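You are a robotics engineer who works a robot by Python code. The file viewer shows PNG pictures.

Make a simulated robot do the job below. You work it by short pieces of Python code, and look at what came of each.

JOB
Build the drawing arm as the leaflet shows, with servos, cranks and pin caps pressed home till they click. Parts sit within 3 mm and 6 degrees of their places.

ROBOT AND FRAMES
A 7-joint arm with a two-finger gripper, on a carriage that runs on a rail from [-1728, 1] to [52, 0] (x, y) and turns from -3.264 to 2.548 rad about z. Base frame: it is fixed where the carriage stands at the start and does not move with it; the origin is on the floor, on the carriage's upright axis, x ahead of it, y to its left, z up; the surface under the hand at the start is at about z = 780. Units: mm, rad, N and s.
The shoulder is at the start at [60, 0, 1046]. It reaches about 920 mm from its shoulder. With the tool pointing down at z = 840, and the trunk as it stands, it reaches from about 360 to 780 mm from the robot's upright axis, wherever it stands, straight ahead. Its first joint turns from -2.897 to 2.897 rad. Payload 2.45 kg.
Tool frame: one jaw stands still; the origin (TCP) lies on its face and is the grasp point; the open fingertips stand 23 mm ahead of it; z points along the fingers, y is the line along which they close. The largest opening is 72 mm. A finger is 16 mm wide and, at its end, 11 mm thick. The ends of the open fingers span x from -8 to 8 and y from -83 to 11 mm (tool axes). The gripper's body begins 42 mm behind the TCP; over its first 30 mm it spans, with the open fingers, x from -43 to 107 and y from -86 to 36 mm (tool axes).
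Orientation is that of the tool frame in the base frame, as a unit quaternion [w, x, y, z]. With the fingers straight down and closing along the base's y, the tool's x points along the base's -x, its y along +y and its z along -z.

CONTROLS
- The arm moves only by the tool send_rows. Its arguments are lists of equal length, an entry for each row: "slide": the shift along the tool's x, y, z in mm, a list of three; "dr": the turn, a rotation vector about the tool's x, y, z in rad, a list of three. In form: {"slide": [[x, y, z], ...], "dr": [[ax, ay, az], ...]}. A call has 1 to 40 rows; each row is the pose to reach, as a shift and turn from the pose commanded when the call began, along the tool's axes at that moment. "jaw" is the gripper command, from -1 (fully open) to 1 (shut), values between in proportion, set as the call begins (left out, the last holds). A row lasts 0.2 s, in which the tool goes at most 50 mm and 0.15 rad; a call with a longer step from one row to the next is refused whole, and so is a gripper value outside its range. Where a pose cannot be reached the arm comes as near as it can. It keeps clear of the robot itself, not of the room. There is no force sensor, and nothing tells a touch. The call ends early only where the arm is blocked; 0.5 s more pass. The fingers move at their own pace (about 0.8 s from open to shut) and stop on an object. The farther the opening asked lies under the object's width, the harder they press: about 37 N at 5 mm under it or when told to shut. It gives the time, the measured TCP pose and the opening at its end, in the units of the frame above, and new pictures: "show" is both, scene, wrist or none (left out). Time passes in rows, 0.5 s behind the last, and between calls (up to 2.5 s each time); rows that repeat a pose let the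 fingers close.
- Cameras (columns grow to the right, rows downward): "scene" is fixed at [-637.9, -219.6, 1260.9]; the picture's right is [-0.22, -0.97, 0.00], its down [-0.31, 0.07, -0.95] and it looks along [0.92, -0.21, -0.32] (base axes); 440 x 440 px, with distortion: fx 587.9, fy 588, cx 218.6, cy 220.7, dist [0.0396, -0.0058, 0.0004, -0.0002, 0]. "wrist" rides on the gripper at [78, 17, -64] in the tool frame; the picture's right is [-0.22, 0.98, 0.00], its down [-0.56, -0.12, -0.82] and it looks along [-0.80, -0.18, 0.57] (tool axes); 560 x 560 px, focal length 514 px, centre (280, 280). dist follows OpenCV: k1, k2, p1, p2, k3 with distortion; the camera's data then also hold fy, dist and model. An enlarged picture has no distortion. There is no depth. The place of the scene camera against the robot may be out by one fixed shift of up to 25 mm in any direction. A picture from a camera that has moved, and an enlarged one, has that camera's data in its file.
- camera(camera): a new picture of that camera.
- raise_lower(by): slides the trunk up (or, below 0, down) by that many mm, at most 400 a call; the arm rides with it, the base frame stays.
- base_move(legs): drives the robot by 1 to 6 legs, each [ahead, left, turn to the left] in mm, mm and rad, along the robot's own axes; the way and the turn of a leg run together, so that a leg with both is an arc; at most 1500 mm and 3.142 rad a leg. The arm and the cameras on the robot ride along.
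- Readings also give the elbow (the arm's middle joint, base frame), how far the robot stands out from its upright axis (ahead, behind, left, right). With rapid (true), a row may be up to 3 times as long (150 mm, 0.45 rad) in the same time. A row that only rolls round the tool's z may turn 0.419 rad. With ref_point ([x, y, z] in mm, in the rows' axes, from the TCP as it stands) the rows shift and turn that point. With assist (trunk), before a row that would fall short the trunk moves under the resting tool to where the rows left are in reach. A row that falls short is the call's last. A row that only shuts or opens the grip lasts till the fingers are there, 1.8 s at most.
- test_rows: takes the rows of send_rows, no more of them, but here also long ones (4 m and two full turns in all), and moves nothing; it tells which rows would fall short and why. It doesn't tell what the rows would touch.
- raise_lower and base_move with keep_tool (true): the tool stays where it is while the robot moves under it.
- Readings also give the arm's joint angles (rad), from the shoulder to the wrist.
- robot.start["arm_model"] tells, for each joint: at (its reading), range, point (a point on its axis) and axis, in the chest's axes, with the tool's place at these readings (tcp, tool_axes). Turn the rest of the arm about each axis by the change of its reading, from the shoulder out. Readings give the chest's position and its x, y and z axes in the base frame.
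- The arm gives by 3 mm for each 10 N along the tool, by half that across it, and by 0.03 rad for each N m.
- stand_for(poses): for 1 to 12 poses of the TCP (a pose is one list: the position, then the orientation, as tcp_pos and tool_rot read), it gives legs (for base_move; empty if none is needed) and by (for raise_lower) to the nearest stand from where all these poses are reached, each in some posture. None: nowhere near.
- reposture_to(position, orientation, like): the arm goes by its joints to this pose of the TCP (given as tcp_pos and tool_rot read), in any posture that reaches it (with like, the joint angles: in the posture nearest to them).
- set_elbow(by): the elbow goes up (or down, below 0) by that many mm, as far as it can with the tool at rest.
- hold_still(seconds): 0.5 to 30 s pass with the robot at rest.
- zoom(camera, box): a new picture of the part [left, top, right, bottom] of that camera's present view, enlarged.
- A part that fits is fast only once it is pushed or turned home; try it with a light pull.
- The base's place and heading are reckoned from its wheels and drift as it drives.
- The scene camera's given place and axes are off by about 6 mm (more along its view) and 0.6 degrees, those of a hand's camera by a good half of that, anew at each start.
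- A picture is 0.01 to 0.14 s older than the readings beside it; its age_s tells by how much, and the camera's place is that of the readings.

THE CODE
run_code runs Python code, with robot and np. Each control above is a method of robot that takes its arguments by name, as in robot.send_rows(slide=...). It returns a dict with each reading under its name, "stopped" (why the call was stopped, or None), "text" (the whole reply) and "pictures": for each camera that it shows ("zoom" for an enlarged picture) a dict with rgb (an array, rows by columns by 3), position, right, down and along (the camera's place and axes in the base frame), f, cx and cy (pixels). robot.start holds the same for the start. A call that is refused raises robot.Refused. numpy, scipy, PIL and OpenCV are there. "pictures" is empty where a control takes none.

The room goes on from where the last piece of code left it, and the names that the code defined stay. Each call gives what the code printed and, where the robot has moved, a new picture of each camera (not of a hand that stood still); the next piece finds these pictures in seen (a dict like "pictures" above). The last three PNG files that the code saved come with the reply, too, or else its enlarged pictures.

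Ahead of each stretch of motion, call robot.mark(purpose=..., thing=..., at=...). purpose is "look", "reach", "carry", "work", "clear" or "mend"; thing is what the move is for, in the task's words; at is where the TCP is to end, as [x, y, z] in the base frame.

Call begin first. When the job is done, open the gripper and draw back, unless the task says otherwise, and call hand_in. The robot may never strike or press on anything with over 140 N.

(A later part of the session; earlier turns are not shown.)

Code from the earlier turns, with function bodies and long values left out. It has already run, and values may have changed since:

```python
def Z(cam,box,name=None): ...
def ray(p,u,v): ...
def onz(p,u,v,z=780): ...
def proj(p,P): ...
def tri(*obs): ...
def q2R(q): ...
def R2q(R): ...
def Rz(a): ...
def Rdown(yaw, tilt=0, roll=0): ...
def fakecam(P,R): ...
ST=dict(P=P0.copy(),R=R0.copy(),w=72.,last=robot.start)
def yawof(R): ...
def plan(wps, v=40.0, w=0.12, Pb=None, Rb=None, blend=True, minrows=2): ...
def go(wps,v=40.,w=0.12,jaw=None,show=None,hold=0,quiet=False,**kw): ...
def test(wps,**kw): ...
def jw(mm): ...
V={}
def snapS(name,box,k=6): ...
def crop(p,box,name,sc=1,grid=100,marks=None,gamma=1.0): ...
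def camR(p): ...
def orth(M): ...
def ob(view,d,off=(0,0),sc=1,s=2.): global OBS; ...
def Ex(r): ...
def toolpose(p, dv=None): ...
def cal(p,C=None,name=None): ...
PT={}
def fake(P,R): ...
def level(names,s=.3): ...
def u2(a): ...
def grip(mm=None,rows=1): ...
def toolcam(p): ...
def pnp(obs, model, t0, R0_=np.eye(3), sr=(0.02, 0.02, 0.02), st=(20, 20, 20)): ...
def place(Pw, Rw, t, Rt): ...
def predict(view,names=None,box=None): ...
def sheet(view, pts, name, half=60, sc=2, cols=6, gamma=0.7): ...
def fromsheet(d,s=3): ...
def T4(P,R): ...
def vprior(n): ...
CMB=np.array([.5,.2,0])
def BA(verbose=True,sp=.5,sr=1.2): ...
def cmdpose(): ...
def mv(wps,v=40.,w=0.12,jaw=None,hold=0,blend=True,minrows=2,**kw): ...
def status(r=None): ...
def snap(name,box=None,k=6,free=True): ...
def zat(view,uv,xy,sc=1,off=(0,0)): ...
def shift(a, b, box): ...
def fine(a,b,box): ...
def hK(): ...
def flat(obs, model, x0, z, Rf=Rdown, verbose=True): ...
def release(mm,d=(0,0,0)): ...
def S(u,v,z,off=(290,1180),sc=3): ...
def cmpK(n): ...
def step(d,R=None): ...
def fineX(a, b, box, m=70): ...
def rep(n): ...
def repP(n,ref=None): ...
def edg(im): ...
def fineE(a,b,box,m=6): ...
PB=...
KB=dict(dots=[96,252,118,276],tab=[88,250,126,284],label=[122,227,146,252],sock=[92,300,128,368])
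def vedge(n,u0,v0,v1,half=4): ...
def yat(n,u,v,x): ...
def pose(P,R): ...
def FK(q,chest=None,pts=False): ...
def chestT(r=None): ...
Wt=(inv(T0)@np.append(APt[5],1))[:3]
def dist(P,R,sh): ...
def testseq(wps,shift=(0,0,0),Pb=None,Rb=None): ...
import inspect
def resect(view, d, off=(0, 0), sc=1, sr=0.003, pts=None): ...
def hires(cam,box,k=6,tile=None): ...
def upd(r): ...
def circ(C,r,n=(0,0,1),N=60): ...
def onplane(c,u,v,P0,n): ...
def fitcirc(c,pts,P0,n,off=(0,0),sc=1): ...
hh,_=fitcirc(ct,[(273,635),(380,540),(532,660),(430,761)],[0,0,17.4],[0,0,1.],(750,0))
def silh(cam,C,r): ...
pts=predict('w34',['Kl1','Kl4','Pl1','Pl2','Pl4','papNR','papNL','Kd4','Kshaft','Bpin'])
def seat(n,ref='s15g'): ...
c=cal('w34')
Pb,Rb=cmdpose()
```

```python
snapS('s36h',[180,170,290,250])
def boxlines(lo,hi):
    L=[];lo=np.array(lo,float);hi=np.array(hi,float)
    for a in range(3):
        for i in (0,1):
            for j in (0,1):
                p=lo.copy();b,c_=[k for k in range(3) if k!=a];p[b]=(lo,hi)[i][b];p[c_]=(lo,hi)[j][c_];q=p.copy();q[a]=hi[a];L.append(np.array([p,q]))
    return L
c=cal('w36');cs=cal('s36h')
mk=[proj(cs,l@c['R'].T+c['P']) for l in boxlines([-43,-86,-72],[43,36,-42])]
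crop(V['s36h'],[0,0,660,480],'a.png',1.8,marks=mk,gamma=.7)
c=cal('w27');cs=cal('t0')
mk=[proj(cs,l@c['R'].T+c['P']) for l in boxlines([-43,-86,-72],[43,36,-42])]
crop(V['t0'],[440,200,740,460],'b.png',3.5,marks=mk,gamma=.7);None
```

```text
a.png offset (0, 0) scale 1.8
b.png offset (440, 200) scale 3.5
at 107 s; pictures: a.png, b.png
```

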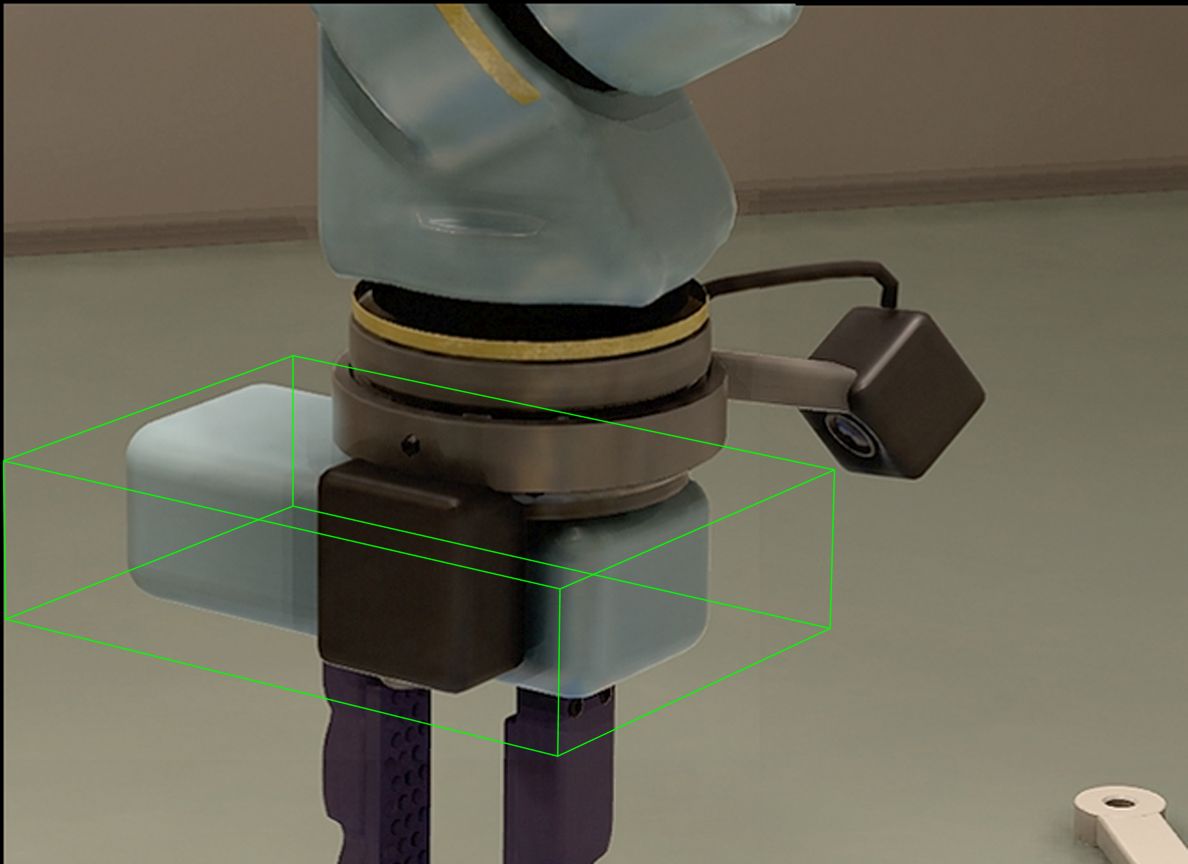

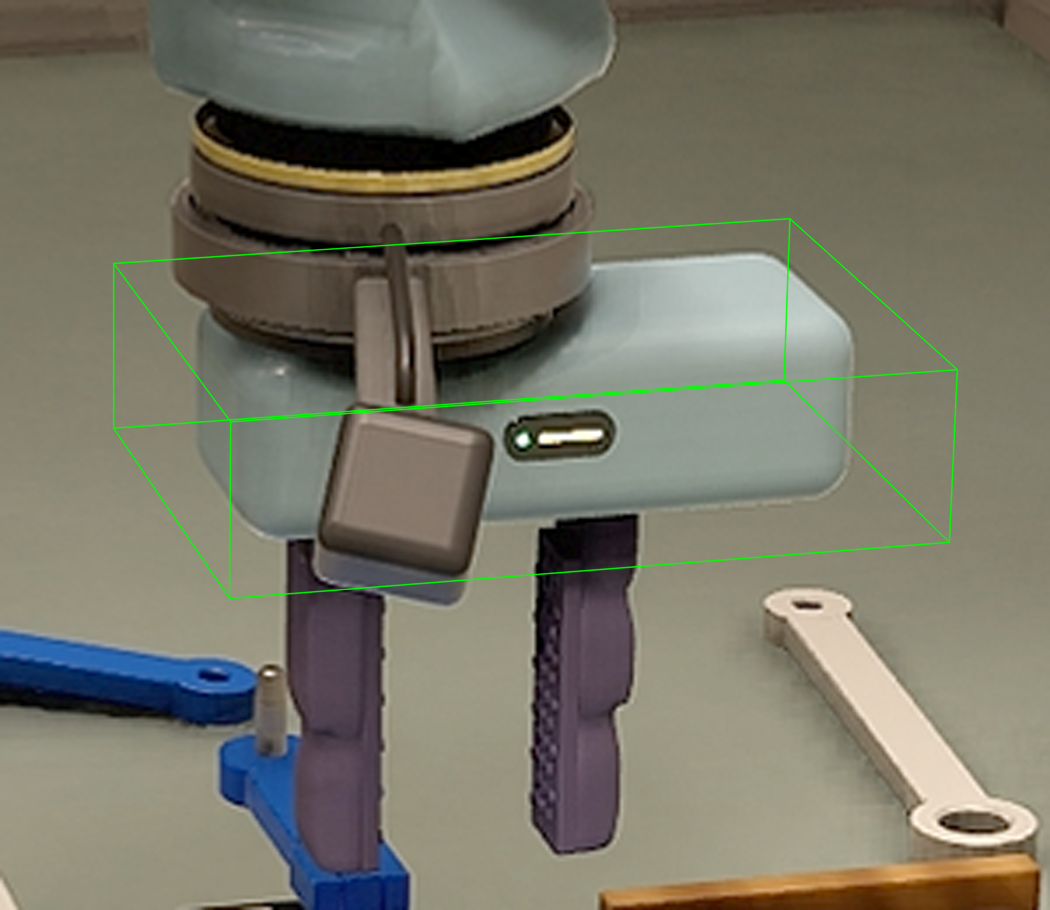

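```python
HB=([-23,-82,-75],[23,27,-42])
c=cal('w36');cs=cal('s36h')
mk=[proj(cs,l@c['R'].T+c['P']) for l in boxlines(*HB)]
crop(V['s36h'],[0,150,500,430],'a.png',2.2,marks=mk,gamma=.7)
c=cal('w27');cs=cal('t0')
mk=[proj(cs,l@c['R'].T+c['P']) for l in boxlines(*HB)]
crop(V['t0'],[470,250,720,380],'b.png',4.4,marks=mk,gamma=.7)
L=np.array([PT[k] for k in ['lfBL','lfBR','lfTL','lfiBL','lfiBR','lfred','lfyel','lfm','lfs']]);L0=L.mean(0);Ln=np.linalg.svd(L-L0)[2][2];Ln*=np.sign(Ln[1]);print(Ln,(L-L0)@Ln)
print({k:PT[k] for k in['wring','wsm']})
sh=np.array(ST['last']['chest position'])+[60,0,0];print(sh,Wt)
ring=PT['wring'];dw_=PT['wring']-PT['wsm'];dw_[2]=0;dw_/=np.linalg.norm(dw_);azw=np.degrees(np.arctan2(dw_[1],dw_[0]));sw=np.cross([0,0,-1.],dw_)
def wpose(g,tilt,phi,gap):
    R=Ex(dw_*np.radians(phi))@Rdown(azw,tilt)
    tip=ring-dw_*g+sw*(7+gap);tip[2]=781.4+8*abs(np.sin(np.radians(tilt)))
    return tip-23*R[:,2],R
def corners(lo,hi): return np.array([[x,y,z] for x in(lo[0],hi[0]) for y in(lo[1],hi[1]) for z in(lo[2],hi[2])])
for g,tilt,phi,gap in [(25,-20,0,1.2),(25,-20,3,4),(25,-15,3,4),(24,-12,4,3),(24,-12,5,1.2),(24,-10,6,1.2),(24,-15,5,1.2),(40,-18,5,1.2)]:
    P,R=wpose(g,tilt,phi,gap);print(g,tilt,phi,gap,'P',P,'lean y',-R[1,2].round(3),'reach %.0f'%dist(P,R,sh),'leaf %.1f'%((corners(*HB)@R.T+P-L0)@Ln).min(),'leaf86 %.1f'%((corners([-23,-86,-75],[23,27,-42])@R.T+P-L0)@Ln).min(),'cam z %.0f'%(P+R@[100,17,-52])[2])
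```

```text
a.png offset (0, 150) scale 2.2
b.png offset (470, 250) scale 4.4
[-0.01  0.86  0.5 ] [-0.49 -1.22 -0.24  0.09  0.04  0.55  0.69  0.16  0.43]
{'wring': array([ 484.1 , -638.61,  787.75]), 'wsm': array([ 613.97, -647.14,  787.91])}
[ 109.7    0.6 1044.2] [  -0.05    0.06 -181.6 ]
25 -20 0 1.2 P [ 501.73 -631.55  805.75] lean y 0.022 reach 713 leaf 1.4 leaf86 -2.0 cam z 820
25 -20 3 4 P [ 501.99 -627.62  805.72] lean y 0.071 reach 702 leaf 8.4 leaf86 5.1 cam z 819
25 -15 3 4 P [ 503.9  -627.72  805.66] lean y 0.067 reach 710 leaf 9.8 leaf86 6.4 cam z 829
24 -12 4 3 P [ 504.03 -628.32  805.51] lean y 0.082 reach 713 leaf 11.3 leaf86 8.0 cam z 834
24 -12 5 1.2 P [ 503.94 -629.73  805.48] lean y 0.099 reach 712 leaf 11.4 leaf86 8.1 cam z 834
24 -10 6 1.2 P [ 504.75 -629.37  805.32] lean y 0.114 reach 713 leaf 13.5 leaf86 10.3 cam z 837
24 -15 5 1.2 P [ 502.77 -629.68  805.6 ] lean y 0.101 reach 706 leaf 10.7 leaf86 7.4 cam z 828
40 -18 5 1.2 P [ 517.58 -630.68  805.66] lean y 0.103 reach 710 leaf 8.7 leaf86 5.5 cam z 823
at 107 s; pictures: a.png, b.png
```

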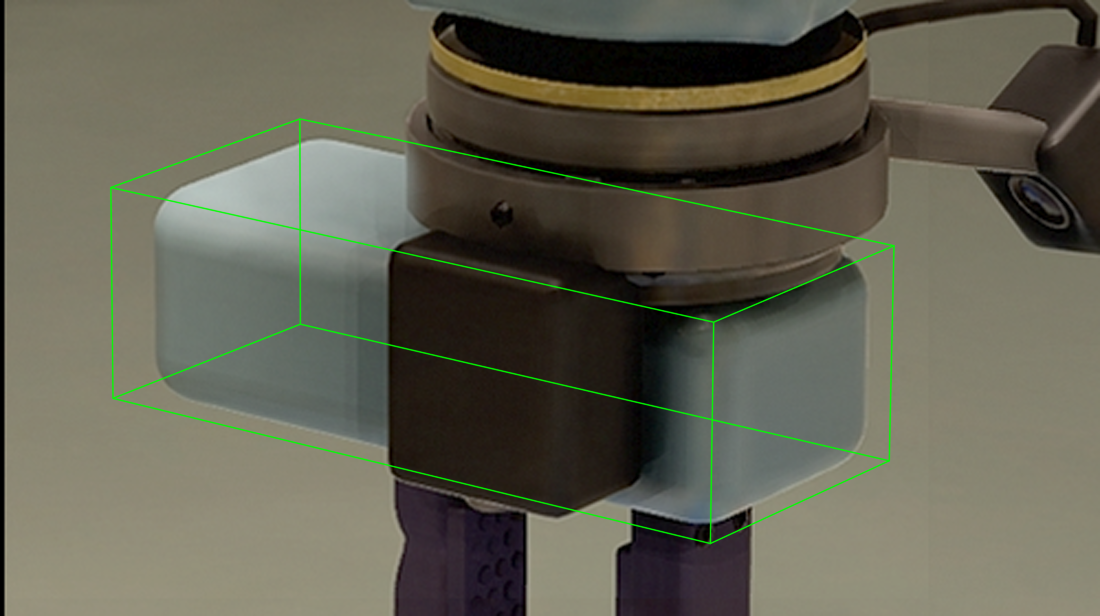

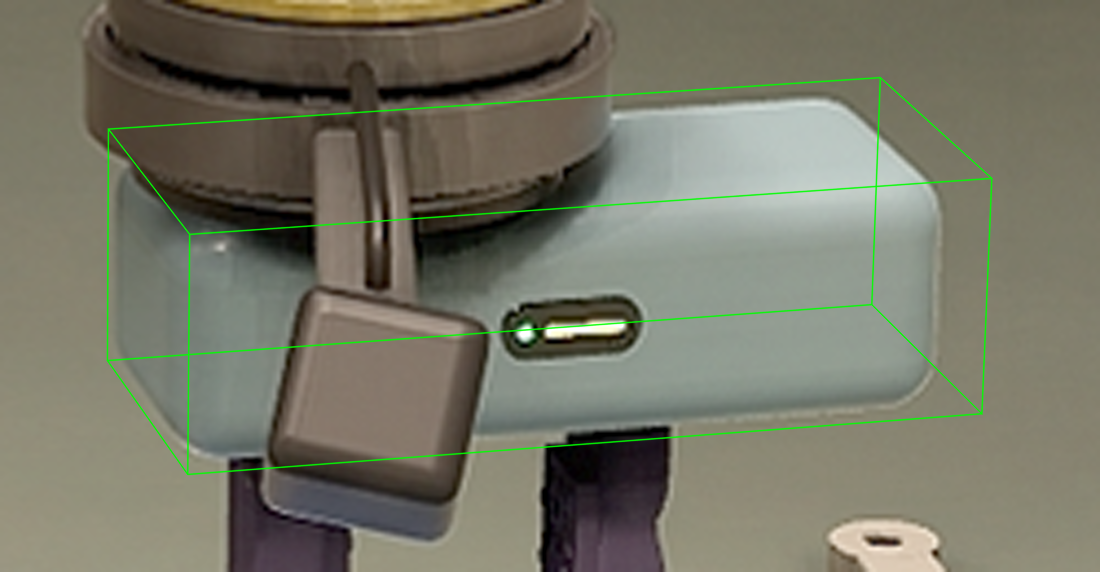

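```python
def pathpts(wps,v,w):
    Pb,Rb=cmdpose();sl,dr=plan(wps,v,w,Pb=Pb,Rb=Rb);return [(Pb+Rb@np.array(s),Rb@Ex(np.array(d))) for s,d in zip(sl,dr)]
HP=np.vstack([corners(*HB),corners([72,2,-92],[107,36,-52]),corners([-8,-40,0],[8,11,23]),corners([-45,-45,-180],[45,45,-75])])
Pwp,Rwp=wpose(25,-17,2,1.8);print(Pwp,dist(Pwp,Rwp,sh))
Pb,Rb=cmdpose()
Ph=Pwp-22*Rwp[:,2]+[0,2,0]
wps=[(Pb+[-.5,-.5,24],Rb),(np.array([450,-530,893.]),Rdown(245,-9)),(np.array([487,-605,862.]),Rdown(190,-16,0)),(Ph,Rwp)]
for P,R in pathpts(wps,30,.13): print(P,'yaw %.0f'%yawof(R),'leaf %.0f'%((HP@R.T+P-L0)@Ln).min(),'low %.0f'%(HP@R.T+P)[:,2].min(),'reach %.0f'%dist(P,R,sh))
test(wps,Pb=Pb,Rb=Rb,v=30,w=.13)
```

```text
[ 502.96 -630.26  805.72] 711.5342717731456
[ 415.28 -463.87  868.7 ] yaw -49 leaf 167 low 846 reach 556
[ 414.98 -464.34  885.24] yaw -49 leaf 175 low 862 reach 557
[ 415.82 -466.63  887.37] yaw -57 leaf 168 low 864 reach 562
[ 418.11 -471.22  889.07] yaw -64 leaf 161 low 866 reach 570
[ 421.56 -477.69  890.39] yaw -72 leaf 153 low 867 reach 580
[ 425.9  -485.62  891.39] yaw -79 leaf 146 low 868 reach 591
[ 430.85 -494.59  892.1 ] yaw -87 leaf 140 low 868 reach 603
[ 436.14 -504.17  892.58] yaw -94 leaf 132 low 869 reach 616
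[ 441.48 -513.96  892.85] yaw -102 leaf 124 low 869 reach 628
[ 446.61 -523.52  892.98] yaw -110 leaf 118 low 869 reach 639
[ 451.29 -532.51  892.95] yaw -117 leaf 115 low 869 reach 649
[ 456.01 -541.7   891.93] yaw -125 leaf 112 low 868 reach 656
[ 460.96 -551.4   889.67] yaw -132 leaf 110 low 865 reach 663
[ 466.08 -561.55  886.23] yaw -140 leaf 102 low 862 reach 669
[ 471.31 -572.08  881.66] yaw -147 leaf 88 low 857 reach 676
[ 476.6  -582.92  876.03] yaw -155 leaf 74 low 852 reach 683
[ 481.89 -594.    869.39] yaw -163 leaf 60 low 845 reach 690
[ 487.12 -605.27  861.8 ] yaw -170 leaf 47 low 837 reach 696
[ 492.36 -617.16  845.2 ] yaw -177 leaf 33 low 821 reach 700
[ 495.53 -624.61  831.31] yaw 178 leaf 23 low 807 reach 703
[ 496.59 -627.1   826.75] yaw 177 leaf 19 low 802 reach 704
21 every row is in reach
at 107 s; pictures: scene, wrist
```

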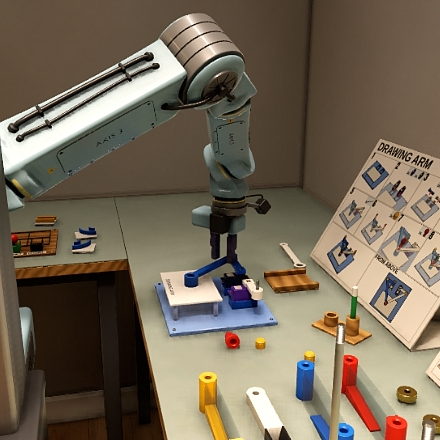

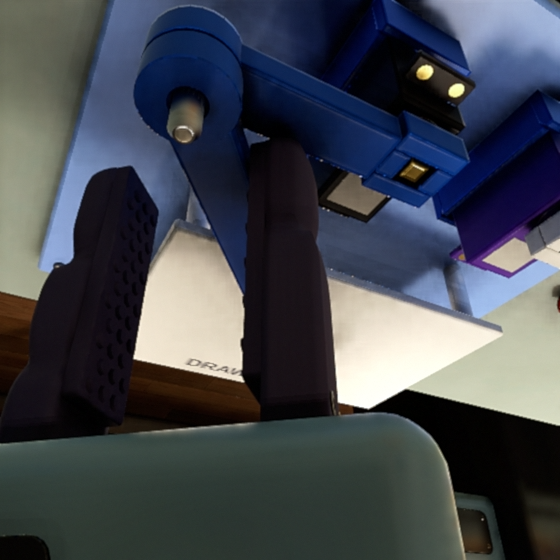

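```python
wps=[(Pb+[-.5,-.5,13],Rb),(Pb+[3,-8,28],Rdown(-62,-1.5)),(np.array([450,-530,893.]),Rdown(245,-9)),(np.array([487,-605,862.]),Rdown(190,-16,0)),(Ph,Rwp)]
robot.mark(purpose='reach',thing='white link',at=[float(x) for x in Pwp])
r=mv(wps,v=22,w=.125,hold=1)
snap('w37',[0,0,560,440]);snapS('s37',[160,200,340,330]);snapS('s37g',[205,235,278,308]);seat('s37g')
crop(V['w37'],[0,0,3360,2640],'a.png',.35,gamma=.8);crop(V['s37'],[0,0,1080,780],'b.png',1.1,gamma=.8);None
```

```text
23 rows t 112.1 cmd [ 496.59 -627.1   826.75] meas [ 496.83 -626.5   827.28] err [0.24 0.61 0.54] roterr [-4.1  1.9 -1.3] yaw 176.85 w 25.5 q [1.27, 1.34, 0.59, 0.8, -0.71, 1.06, -1.15] 
K {'dots': [0.44, 0.12, 0.86], 'tab': [0.21, 0.03, 0.91], 'label': [0.11, 0.02, 0.98], 'sock': [0.07, -0.01, 0.94]}
P {'dots': [0.06, 0.06, 0.99], 'tab': [0.03, 0.05, 0.98], 'label': [0.02, 0.06, 1.0], 'corner': [0.01, 0.09, 1.0], 'sock': [0.02, 0.01, 0.99]}
a.png offset (0, 0) scale 0.35
b.png offset (0, 0) scale 1.1
at 112 s; pictures: scene, wrist, a.png, b.png
```

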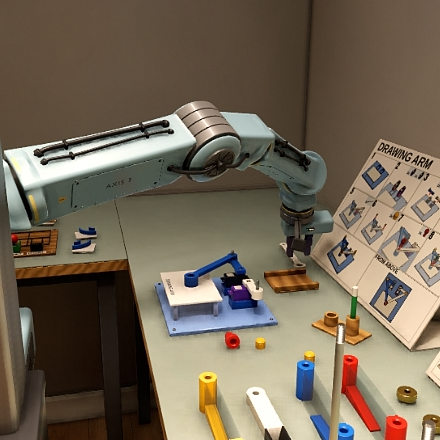

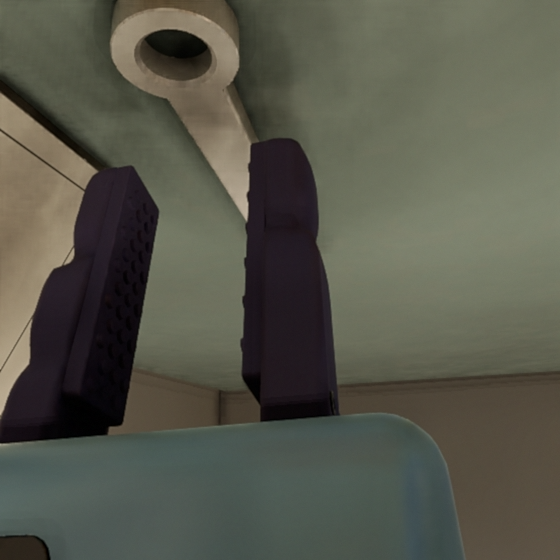

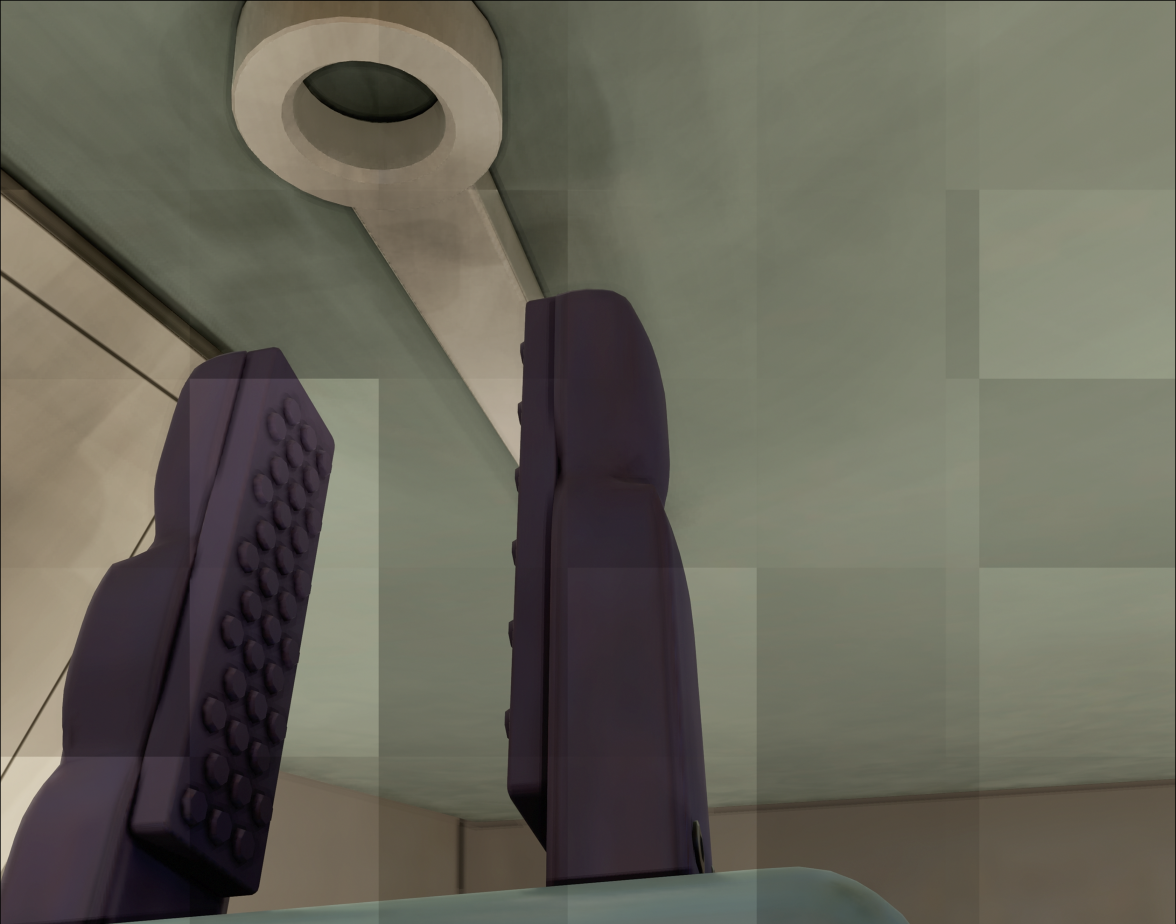

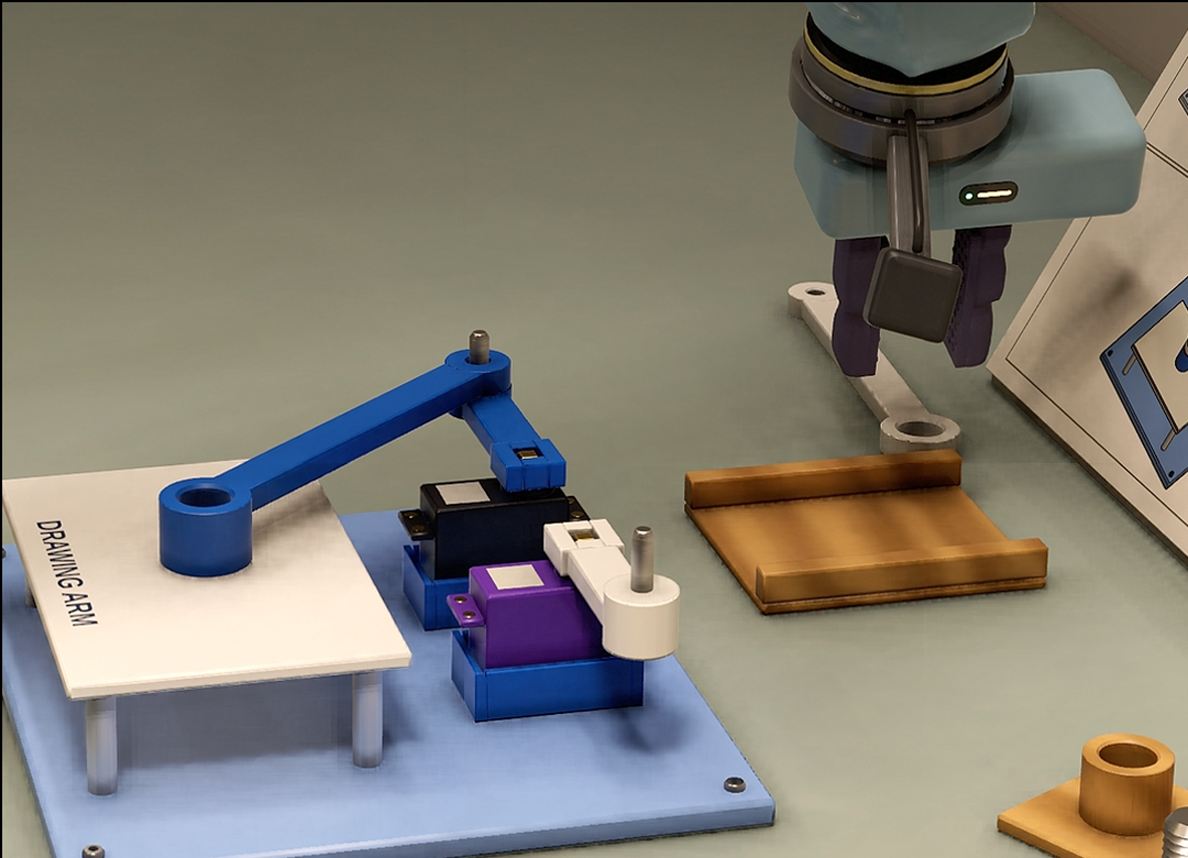

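```python
crop(V['w37'],[600,0,1700,1100],'a.png',1,gamma=.8);c=cal('w37');print(proj(c,PT['wring'])-[600,0],c['P'])
```

```text
a.png offset (600, 0) scale 1
[463.58 351.22] [ 496.75 -626.7   827.1 ]
at 112 s; pictures: a.png
```

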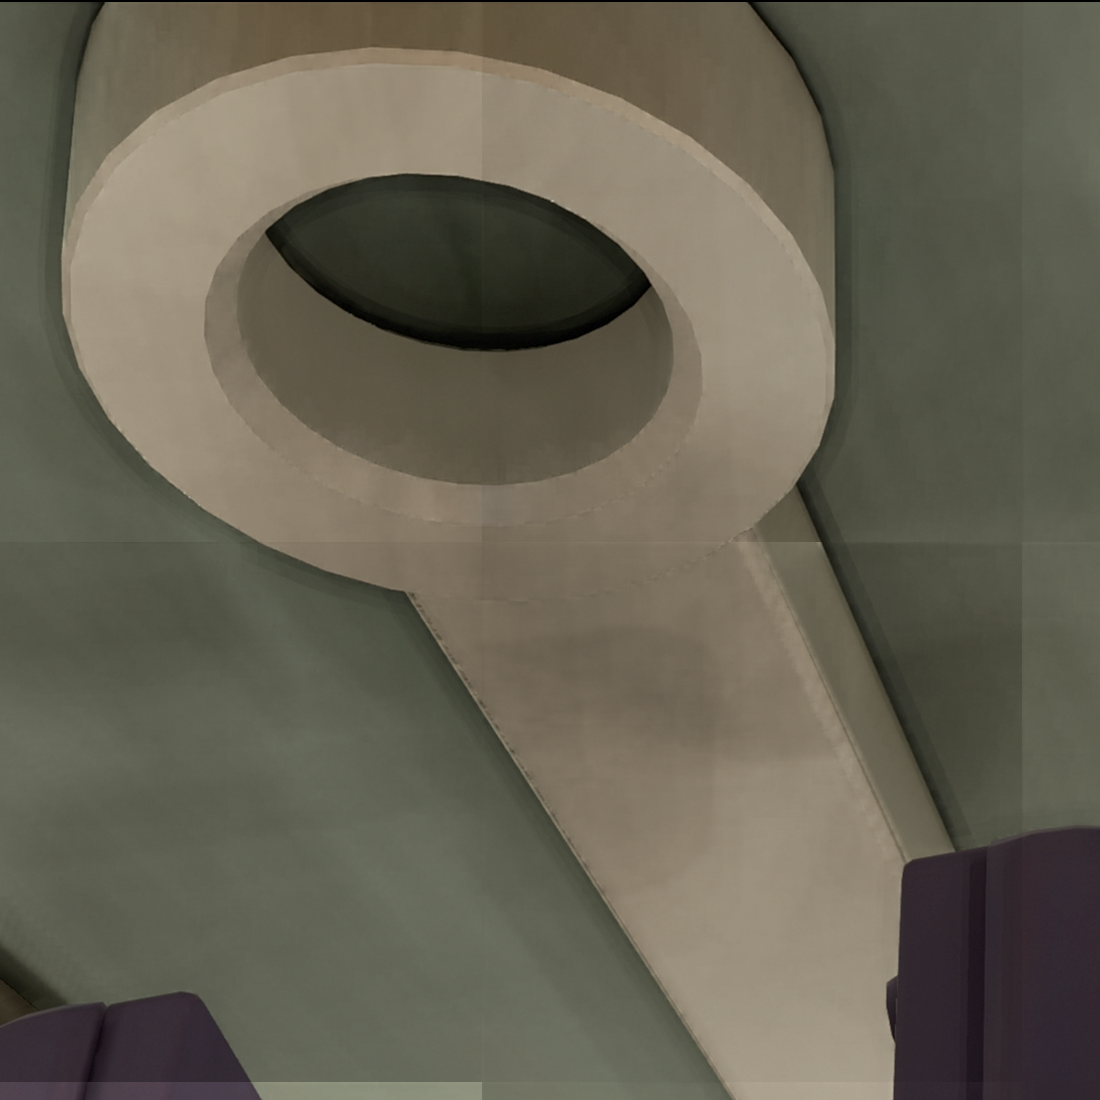

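```python
up=np.array([0,0,1.])
for z in (788.1,):
    Co,_=fitcirc(c,[(62,270),(135,120),(375,47),(620,98),(790,235),(834,375)],[0,0,z-.45],up,(600,0))
    Cc,_=fitcirc(c,[(204,320),(250,420),(500,527),(660,468),(703,378),(660,273),(245,226)],[0,0,z],up,(600,0))
    Ci,_=fitcirc(c,[(238,305),(290,410),(485,485),(620,445),(673,350),(650,285)],[0,0,z-1],up,(600,0))
for uv in [(408,593),(733,1097),(755,530),(903,857)]:
    X=onz(c,600+uv[0],uv[1],787.7);print(X,(X-Cc)@dw_,(X-Cc)@sw)
cs=cal('s37');print(tri((c,*proj(c,Cc)),(cs,919/1.1,427/1.1)))
print('boss',onz(cs,205/1.1,494/1.1,843.1), 'wsm',onz(cs,816/1.1,291/1.1,788.1))
```

```text
centre [ 484.21 -638.97  787.65] D 25.96 res [-0.07  0.12 -0.05 -0.02 -0.01  0.03]
centre [ 484.12 -638.82  788.1 ] D 16.78 res [ 0.02 -0.16  0.14 -0.04 -0.02 -0.02  0.09]
centre [ 484.19 -638.9   787.1 ] D 14.65 res [-0.   -0.01  0.04 -0.07  0.05 -0.01]
[ 495.16 -646.36  787.7 ] -11.512579186479105 -6.806038090458894
[ 535.54 -648.98  787.7 ] -51.9769219145936 -6.766394595494012
[ 495.76 -632.43  787.7 ] -11.201837538822558 7.139443764039662
[ 517.9  -634.02  787.7 ] -33.40008852716476 7.000972924826756
(array([ 483.55, -638.22,  788.66]), [0.28, 0.28])
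boss [ 354.   -377.41  843.1 ] wsm [ 614.76 -647.48  788.1 ]
at 112 s; pictures: none, as the robot has not moved
```

```python
ring=np.array([484.15,-638.85,788.1]);Pwp,Rwp=wpose(25,-17,2,1.4)
err=c['P']-cmdpose()[0];print(err,Pwp)
r=mv([(Pwp-err*[1,1,0]+[0,0,.2],Rwp)],v=9,hold=1)
snap('w38',[0,0,400,300]);snapS('s38',[270,210,340,280])
crop(V['w38'],[0,0,2400,1800],'a.png',.45,gamma=.8);crop(V['s38'],[0,0,420,420],'b.png',2.2,gamma=.8);None
```

```text
[0.16 0.4  0.36] [ 502.99 -630.9   805.72]
5 rows t 113.2 cmd [ 502.83 -631.3   805.92] meas [ 501.39 -630.04  806.32] err [-1.43  1.27  0.4 ] roterr [-5.   4.6  0.4] yaw 176.96 w 25.5 q [1.24, 1.4, 0.58, 0.72, -0.71, 1.08, -1.18] 
a.png offset (0, 0) scale 0.45
b.png offset (0, 0) scale 2.2
at 113 s; pictures: scene, wrist, a.png, b.png
```

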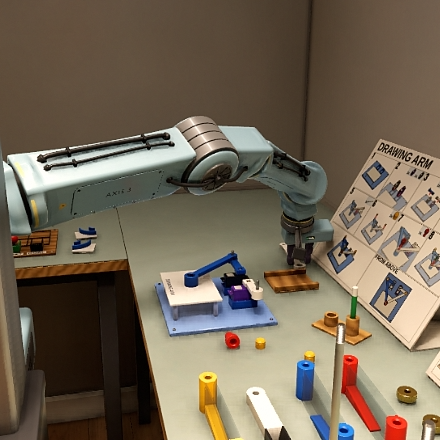

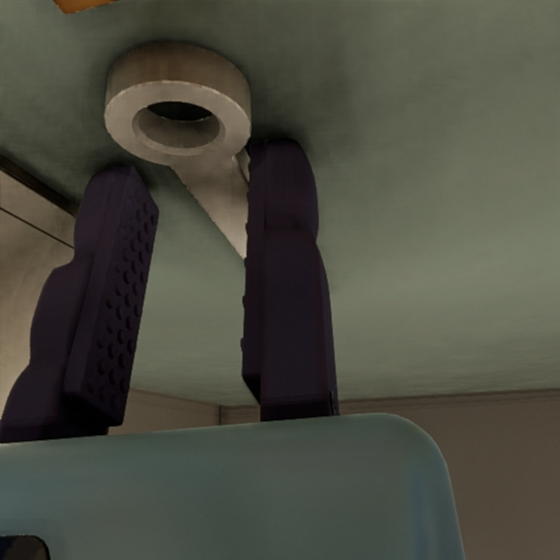

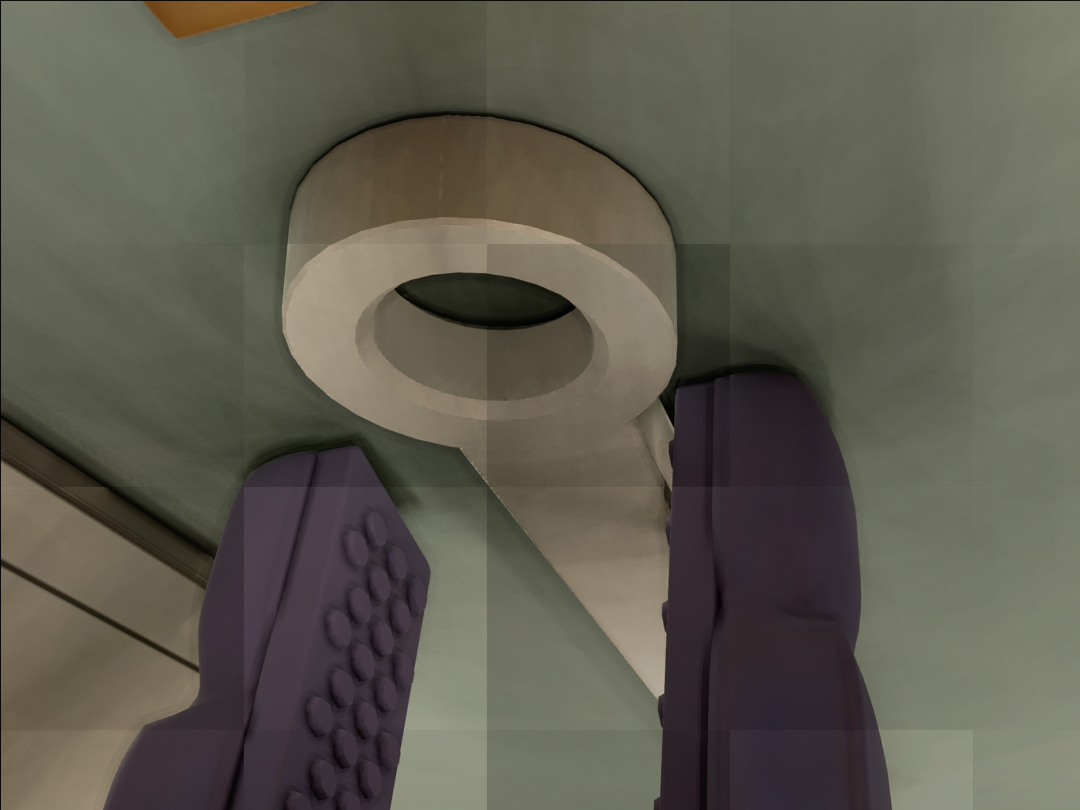

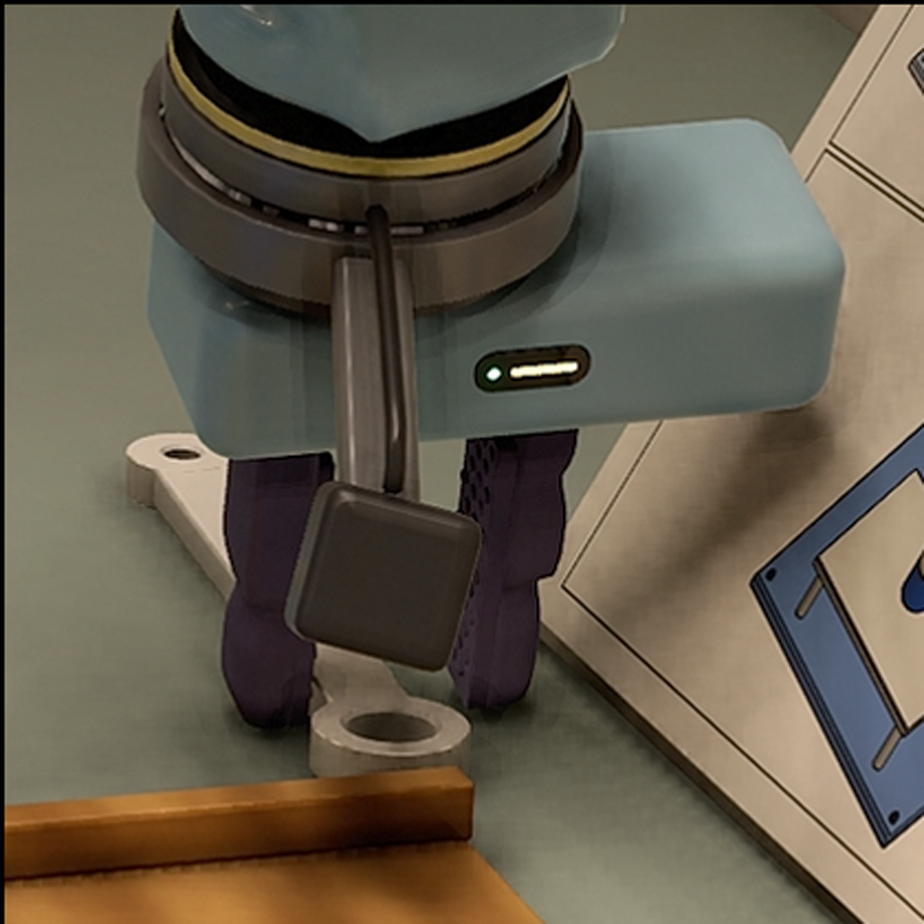

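```python
c=cal('w38')
Cc2,_=fitcirc(c,[(356,330),(385,385),(505,420),(590,390),(609,355),(590,315),(385,290)],[0,0,788.1],up,(0,0),.45);print(c['R'].T@(Cc2-c['P']), (c['P']+c['R']@[8,0,23]))
r=grip()
snap('w39',[0,0,400,400],free=False);snapS('s39',[270,210,340,280])
crop(V['w39'],[550,200,2250,2000],'a.png',.6,gamma=.8);crop(V['s39'],[0,150,300,420],'b.png',3.5,gamma=.8);None
```

```text
centre [ 484.26 -638.82  788.1 ] D 16.81 res [-0.06  0.02  0.1  -0.17  0.03  0.08  0.  ]
[21.64 -8.74 12.74] [ 500.81 -631.38  781.87]
t 114.3 cmd [ 502.83 -631.3   805.92] meas [ 501.4  -629.99  806.38] err [-1.43  1.31  0.46] roterr [-5.   4.3  0.3] yaw 176.96 w 12.6 q [1.24, 1.4, 0.58, 0.72, -0.71, 1.08, -1.18] 
a.png offset (550, 200) scale 0.6
b.png offset (0, 150) scale 3.5
at 114 s; pictures: scene, wrist, a.png, b.png
```

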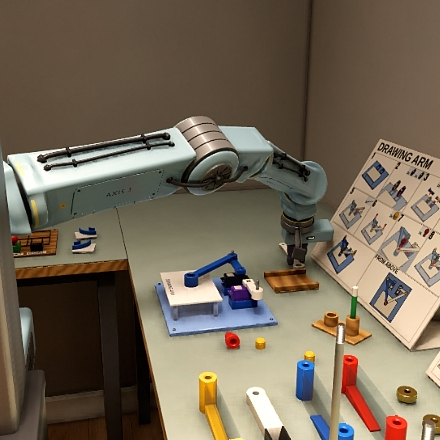

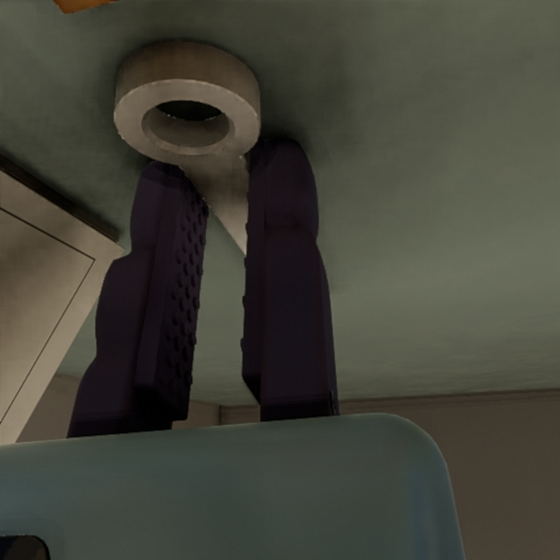

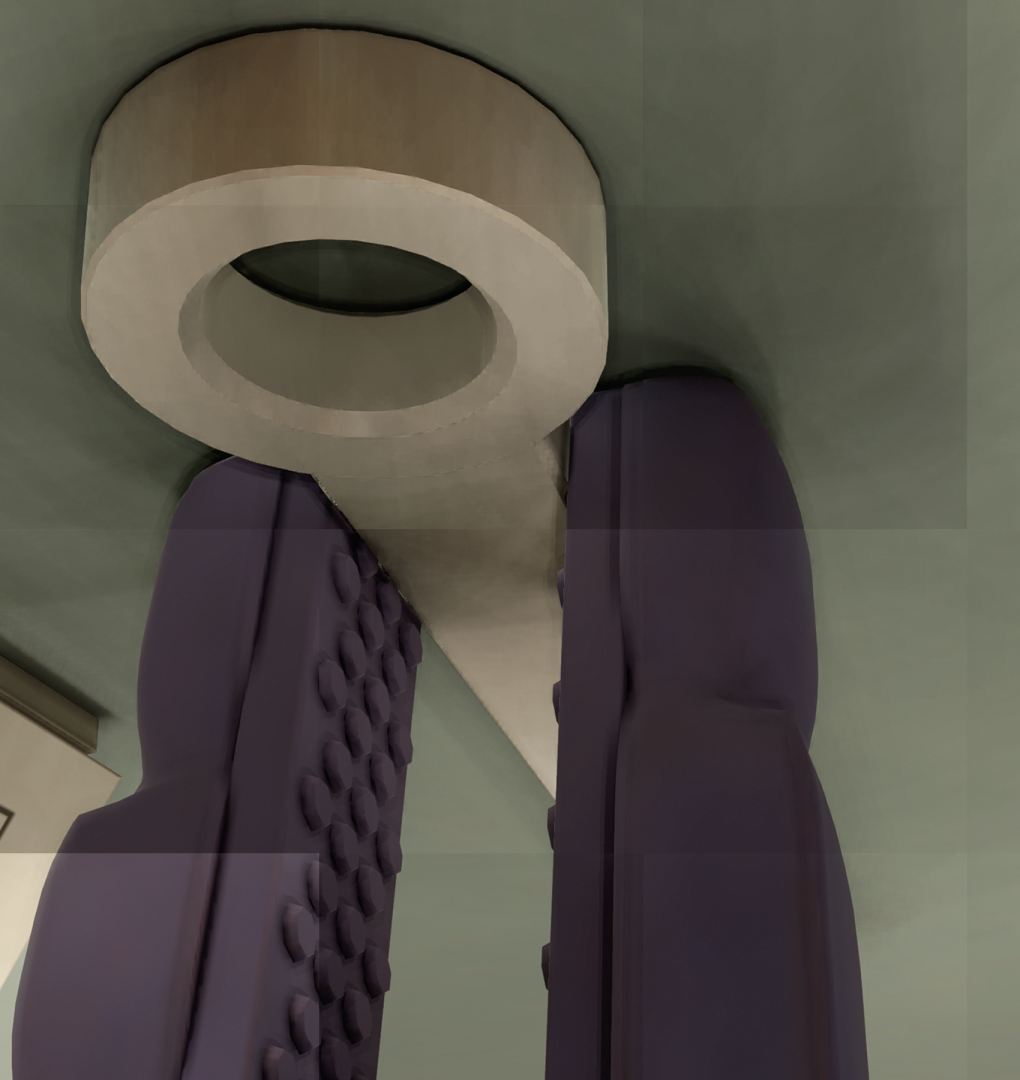

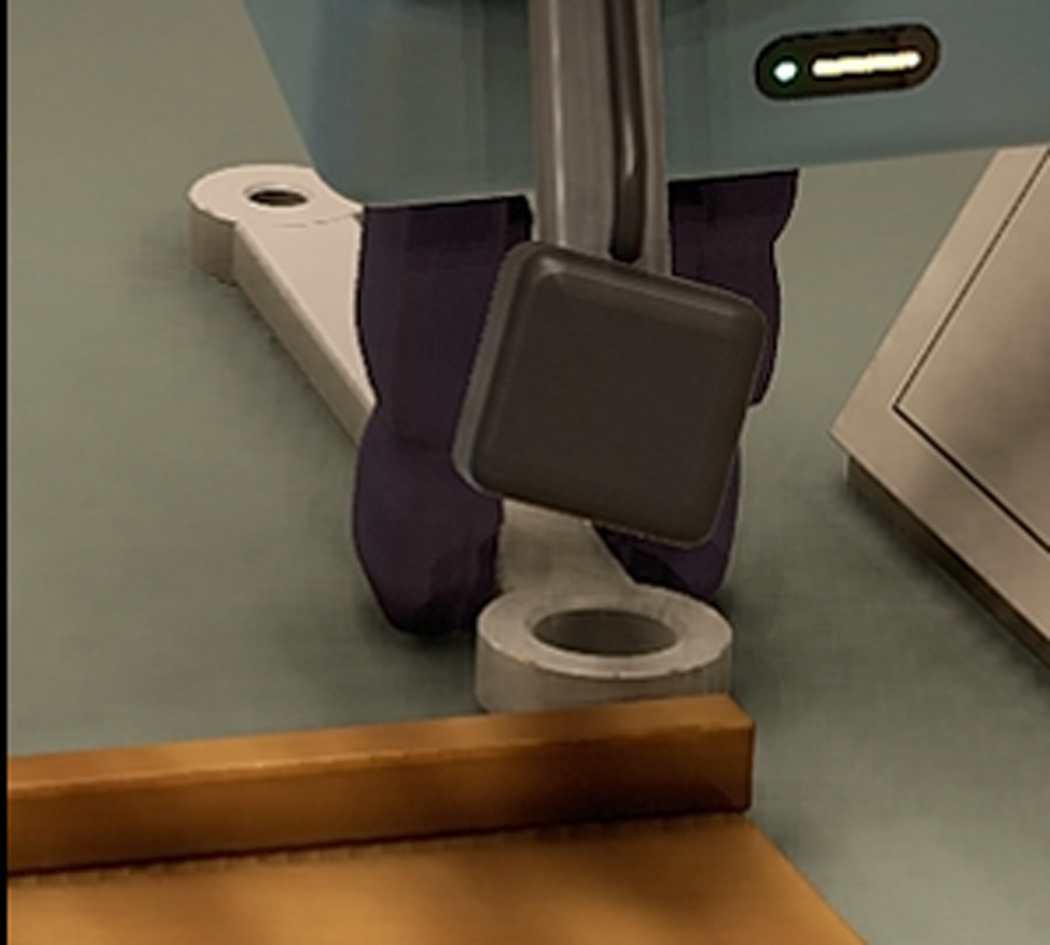

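```python
c=cal('w39')
Cc3,_=fitcirc(c,[(179,325),(215,392),(370,438),(490,398),(517,350),(495,295),(215,272)],[0,0,788.1],up,(550,200),.6)
X1=onz(c,550+312/.6,200+474/.6,787.7);X2=onz(c,550+556/.6,200+793/.6,787.7);print(X1,X2,np.degrees(np.arctan2(*(X1-X2)[1::-1])))
cs=cal('s39');Xs=onz(cs,278/3.5,150+196/3.5,788.1);print(Xs,np.linalg.norm(Xs-Cc3),np.degrees(np.arctan2(*(Cc3-Xs)[1::-1])))
snapS('s39b',[160,235,290,320]);cs=cal('s39b')
mk=[proj(cs,circ([351.23,-378.28,843.1],12)),proj(cs,circ([351.23,-378.28,824.1],12)),proj(cs,circ([351.23,-378.28,843.1],8.4))]
crop(V['s39b'],[120,200,260,340],'a.png',7,marks=mk,gamma=.7)
mk=[proj(cs,circ([266.7,-477.6,843.1],12)),proj(cs,circ([266.7,-477.6,843.1],3)),proj(cs,circ([266.7,-477.6,860.5],2))]
crop(V['s39b'],[515,255,655,405],'b.png',7,marks=mk,gamma=1);None
```

```text
centre [ 484.44 -636.68  788.1 ] D 16.92 res [-0.01  0.14  0.05 -0.23 -0.02  0.23 -0.17]
[ 495.61 -644.27  787.7 ] [ 548.29 -647.49  787.7 ] 176.5026754029893
[ 613.68 -645.76  788.1 ] 129.56262335214353 175.98377533488625
a.png offset (120, 200) scale 7
b.png offset (515, 255) scale 7
at 114 s; pictures: a.png, b.png
```

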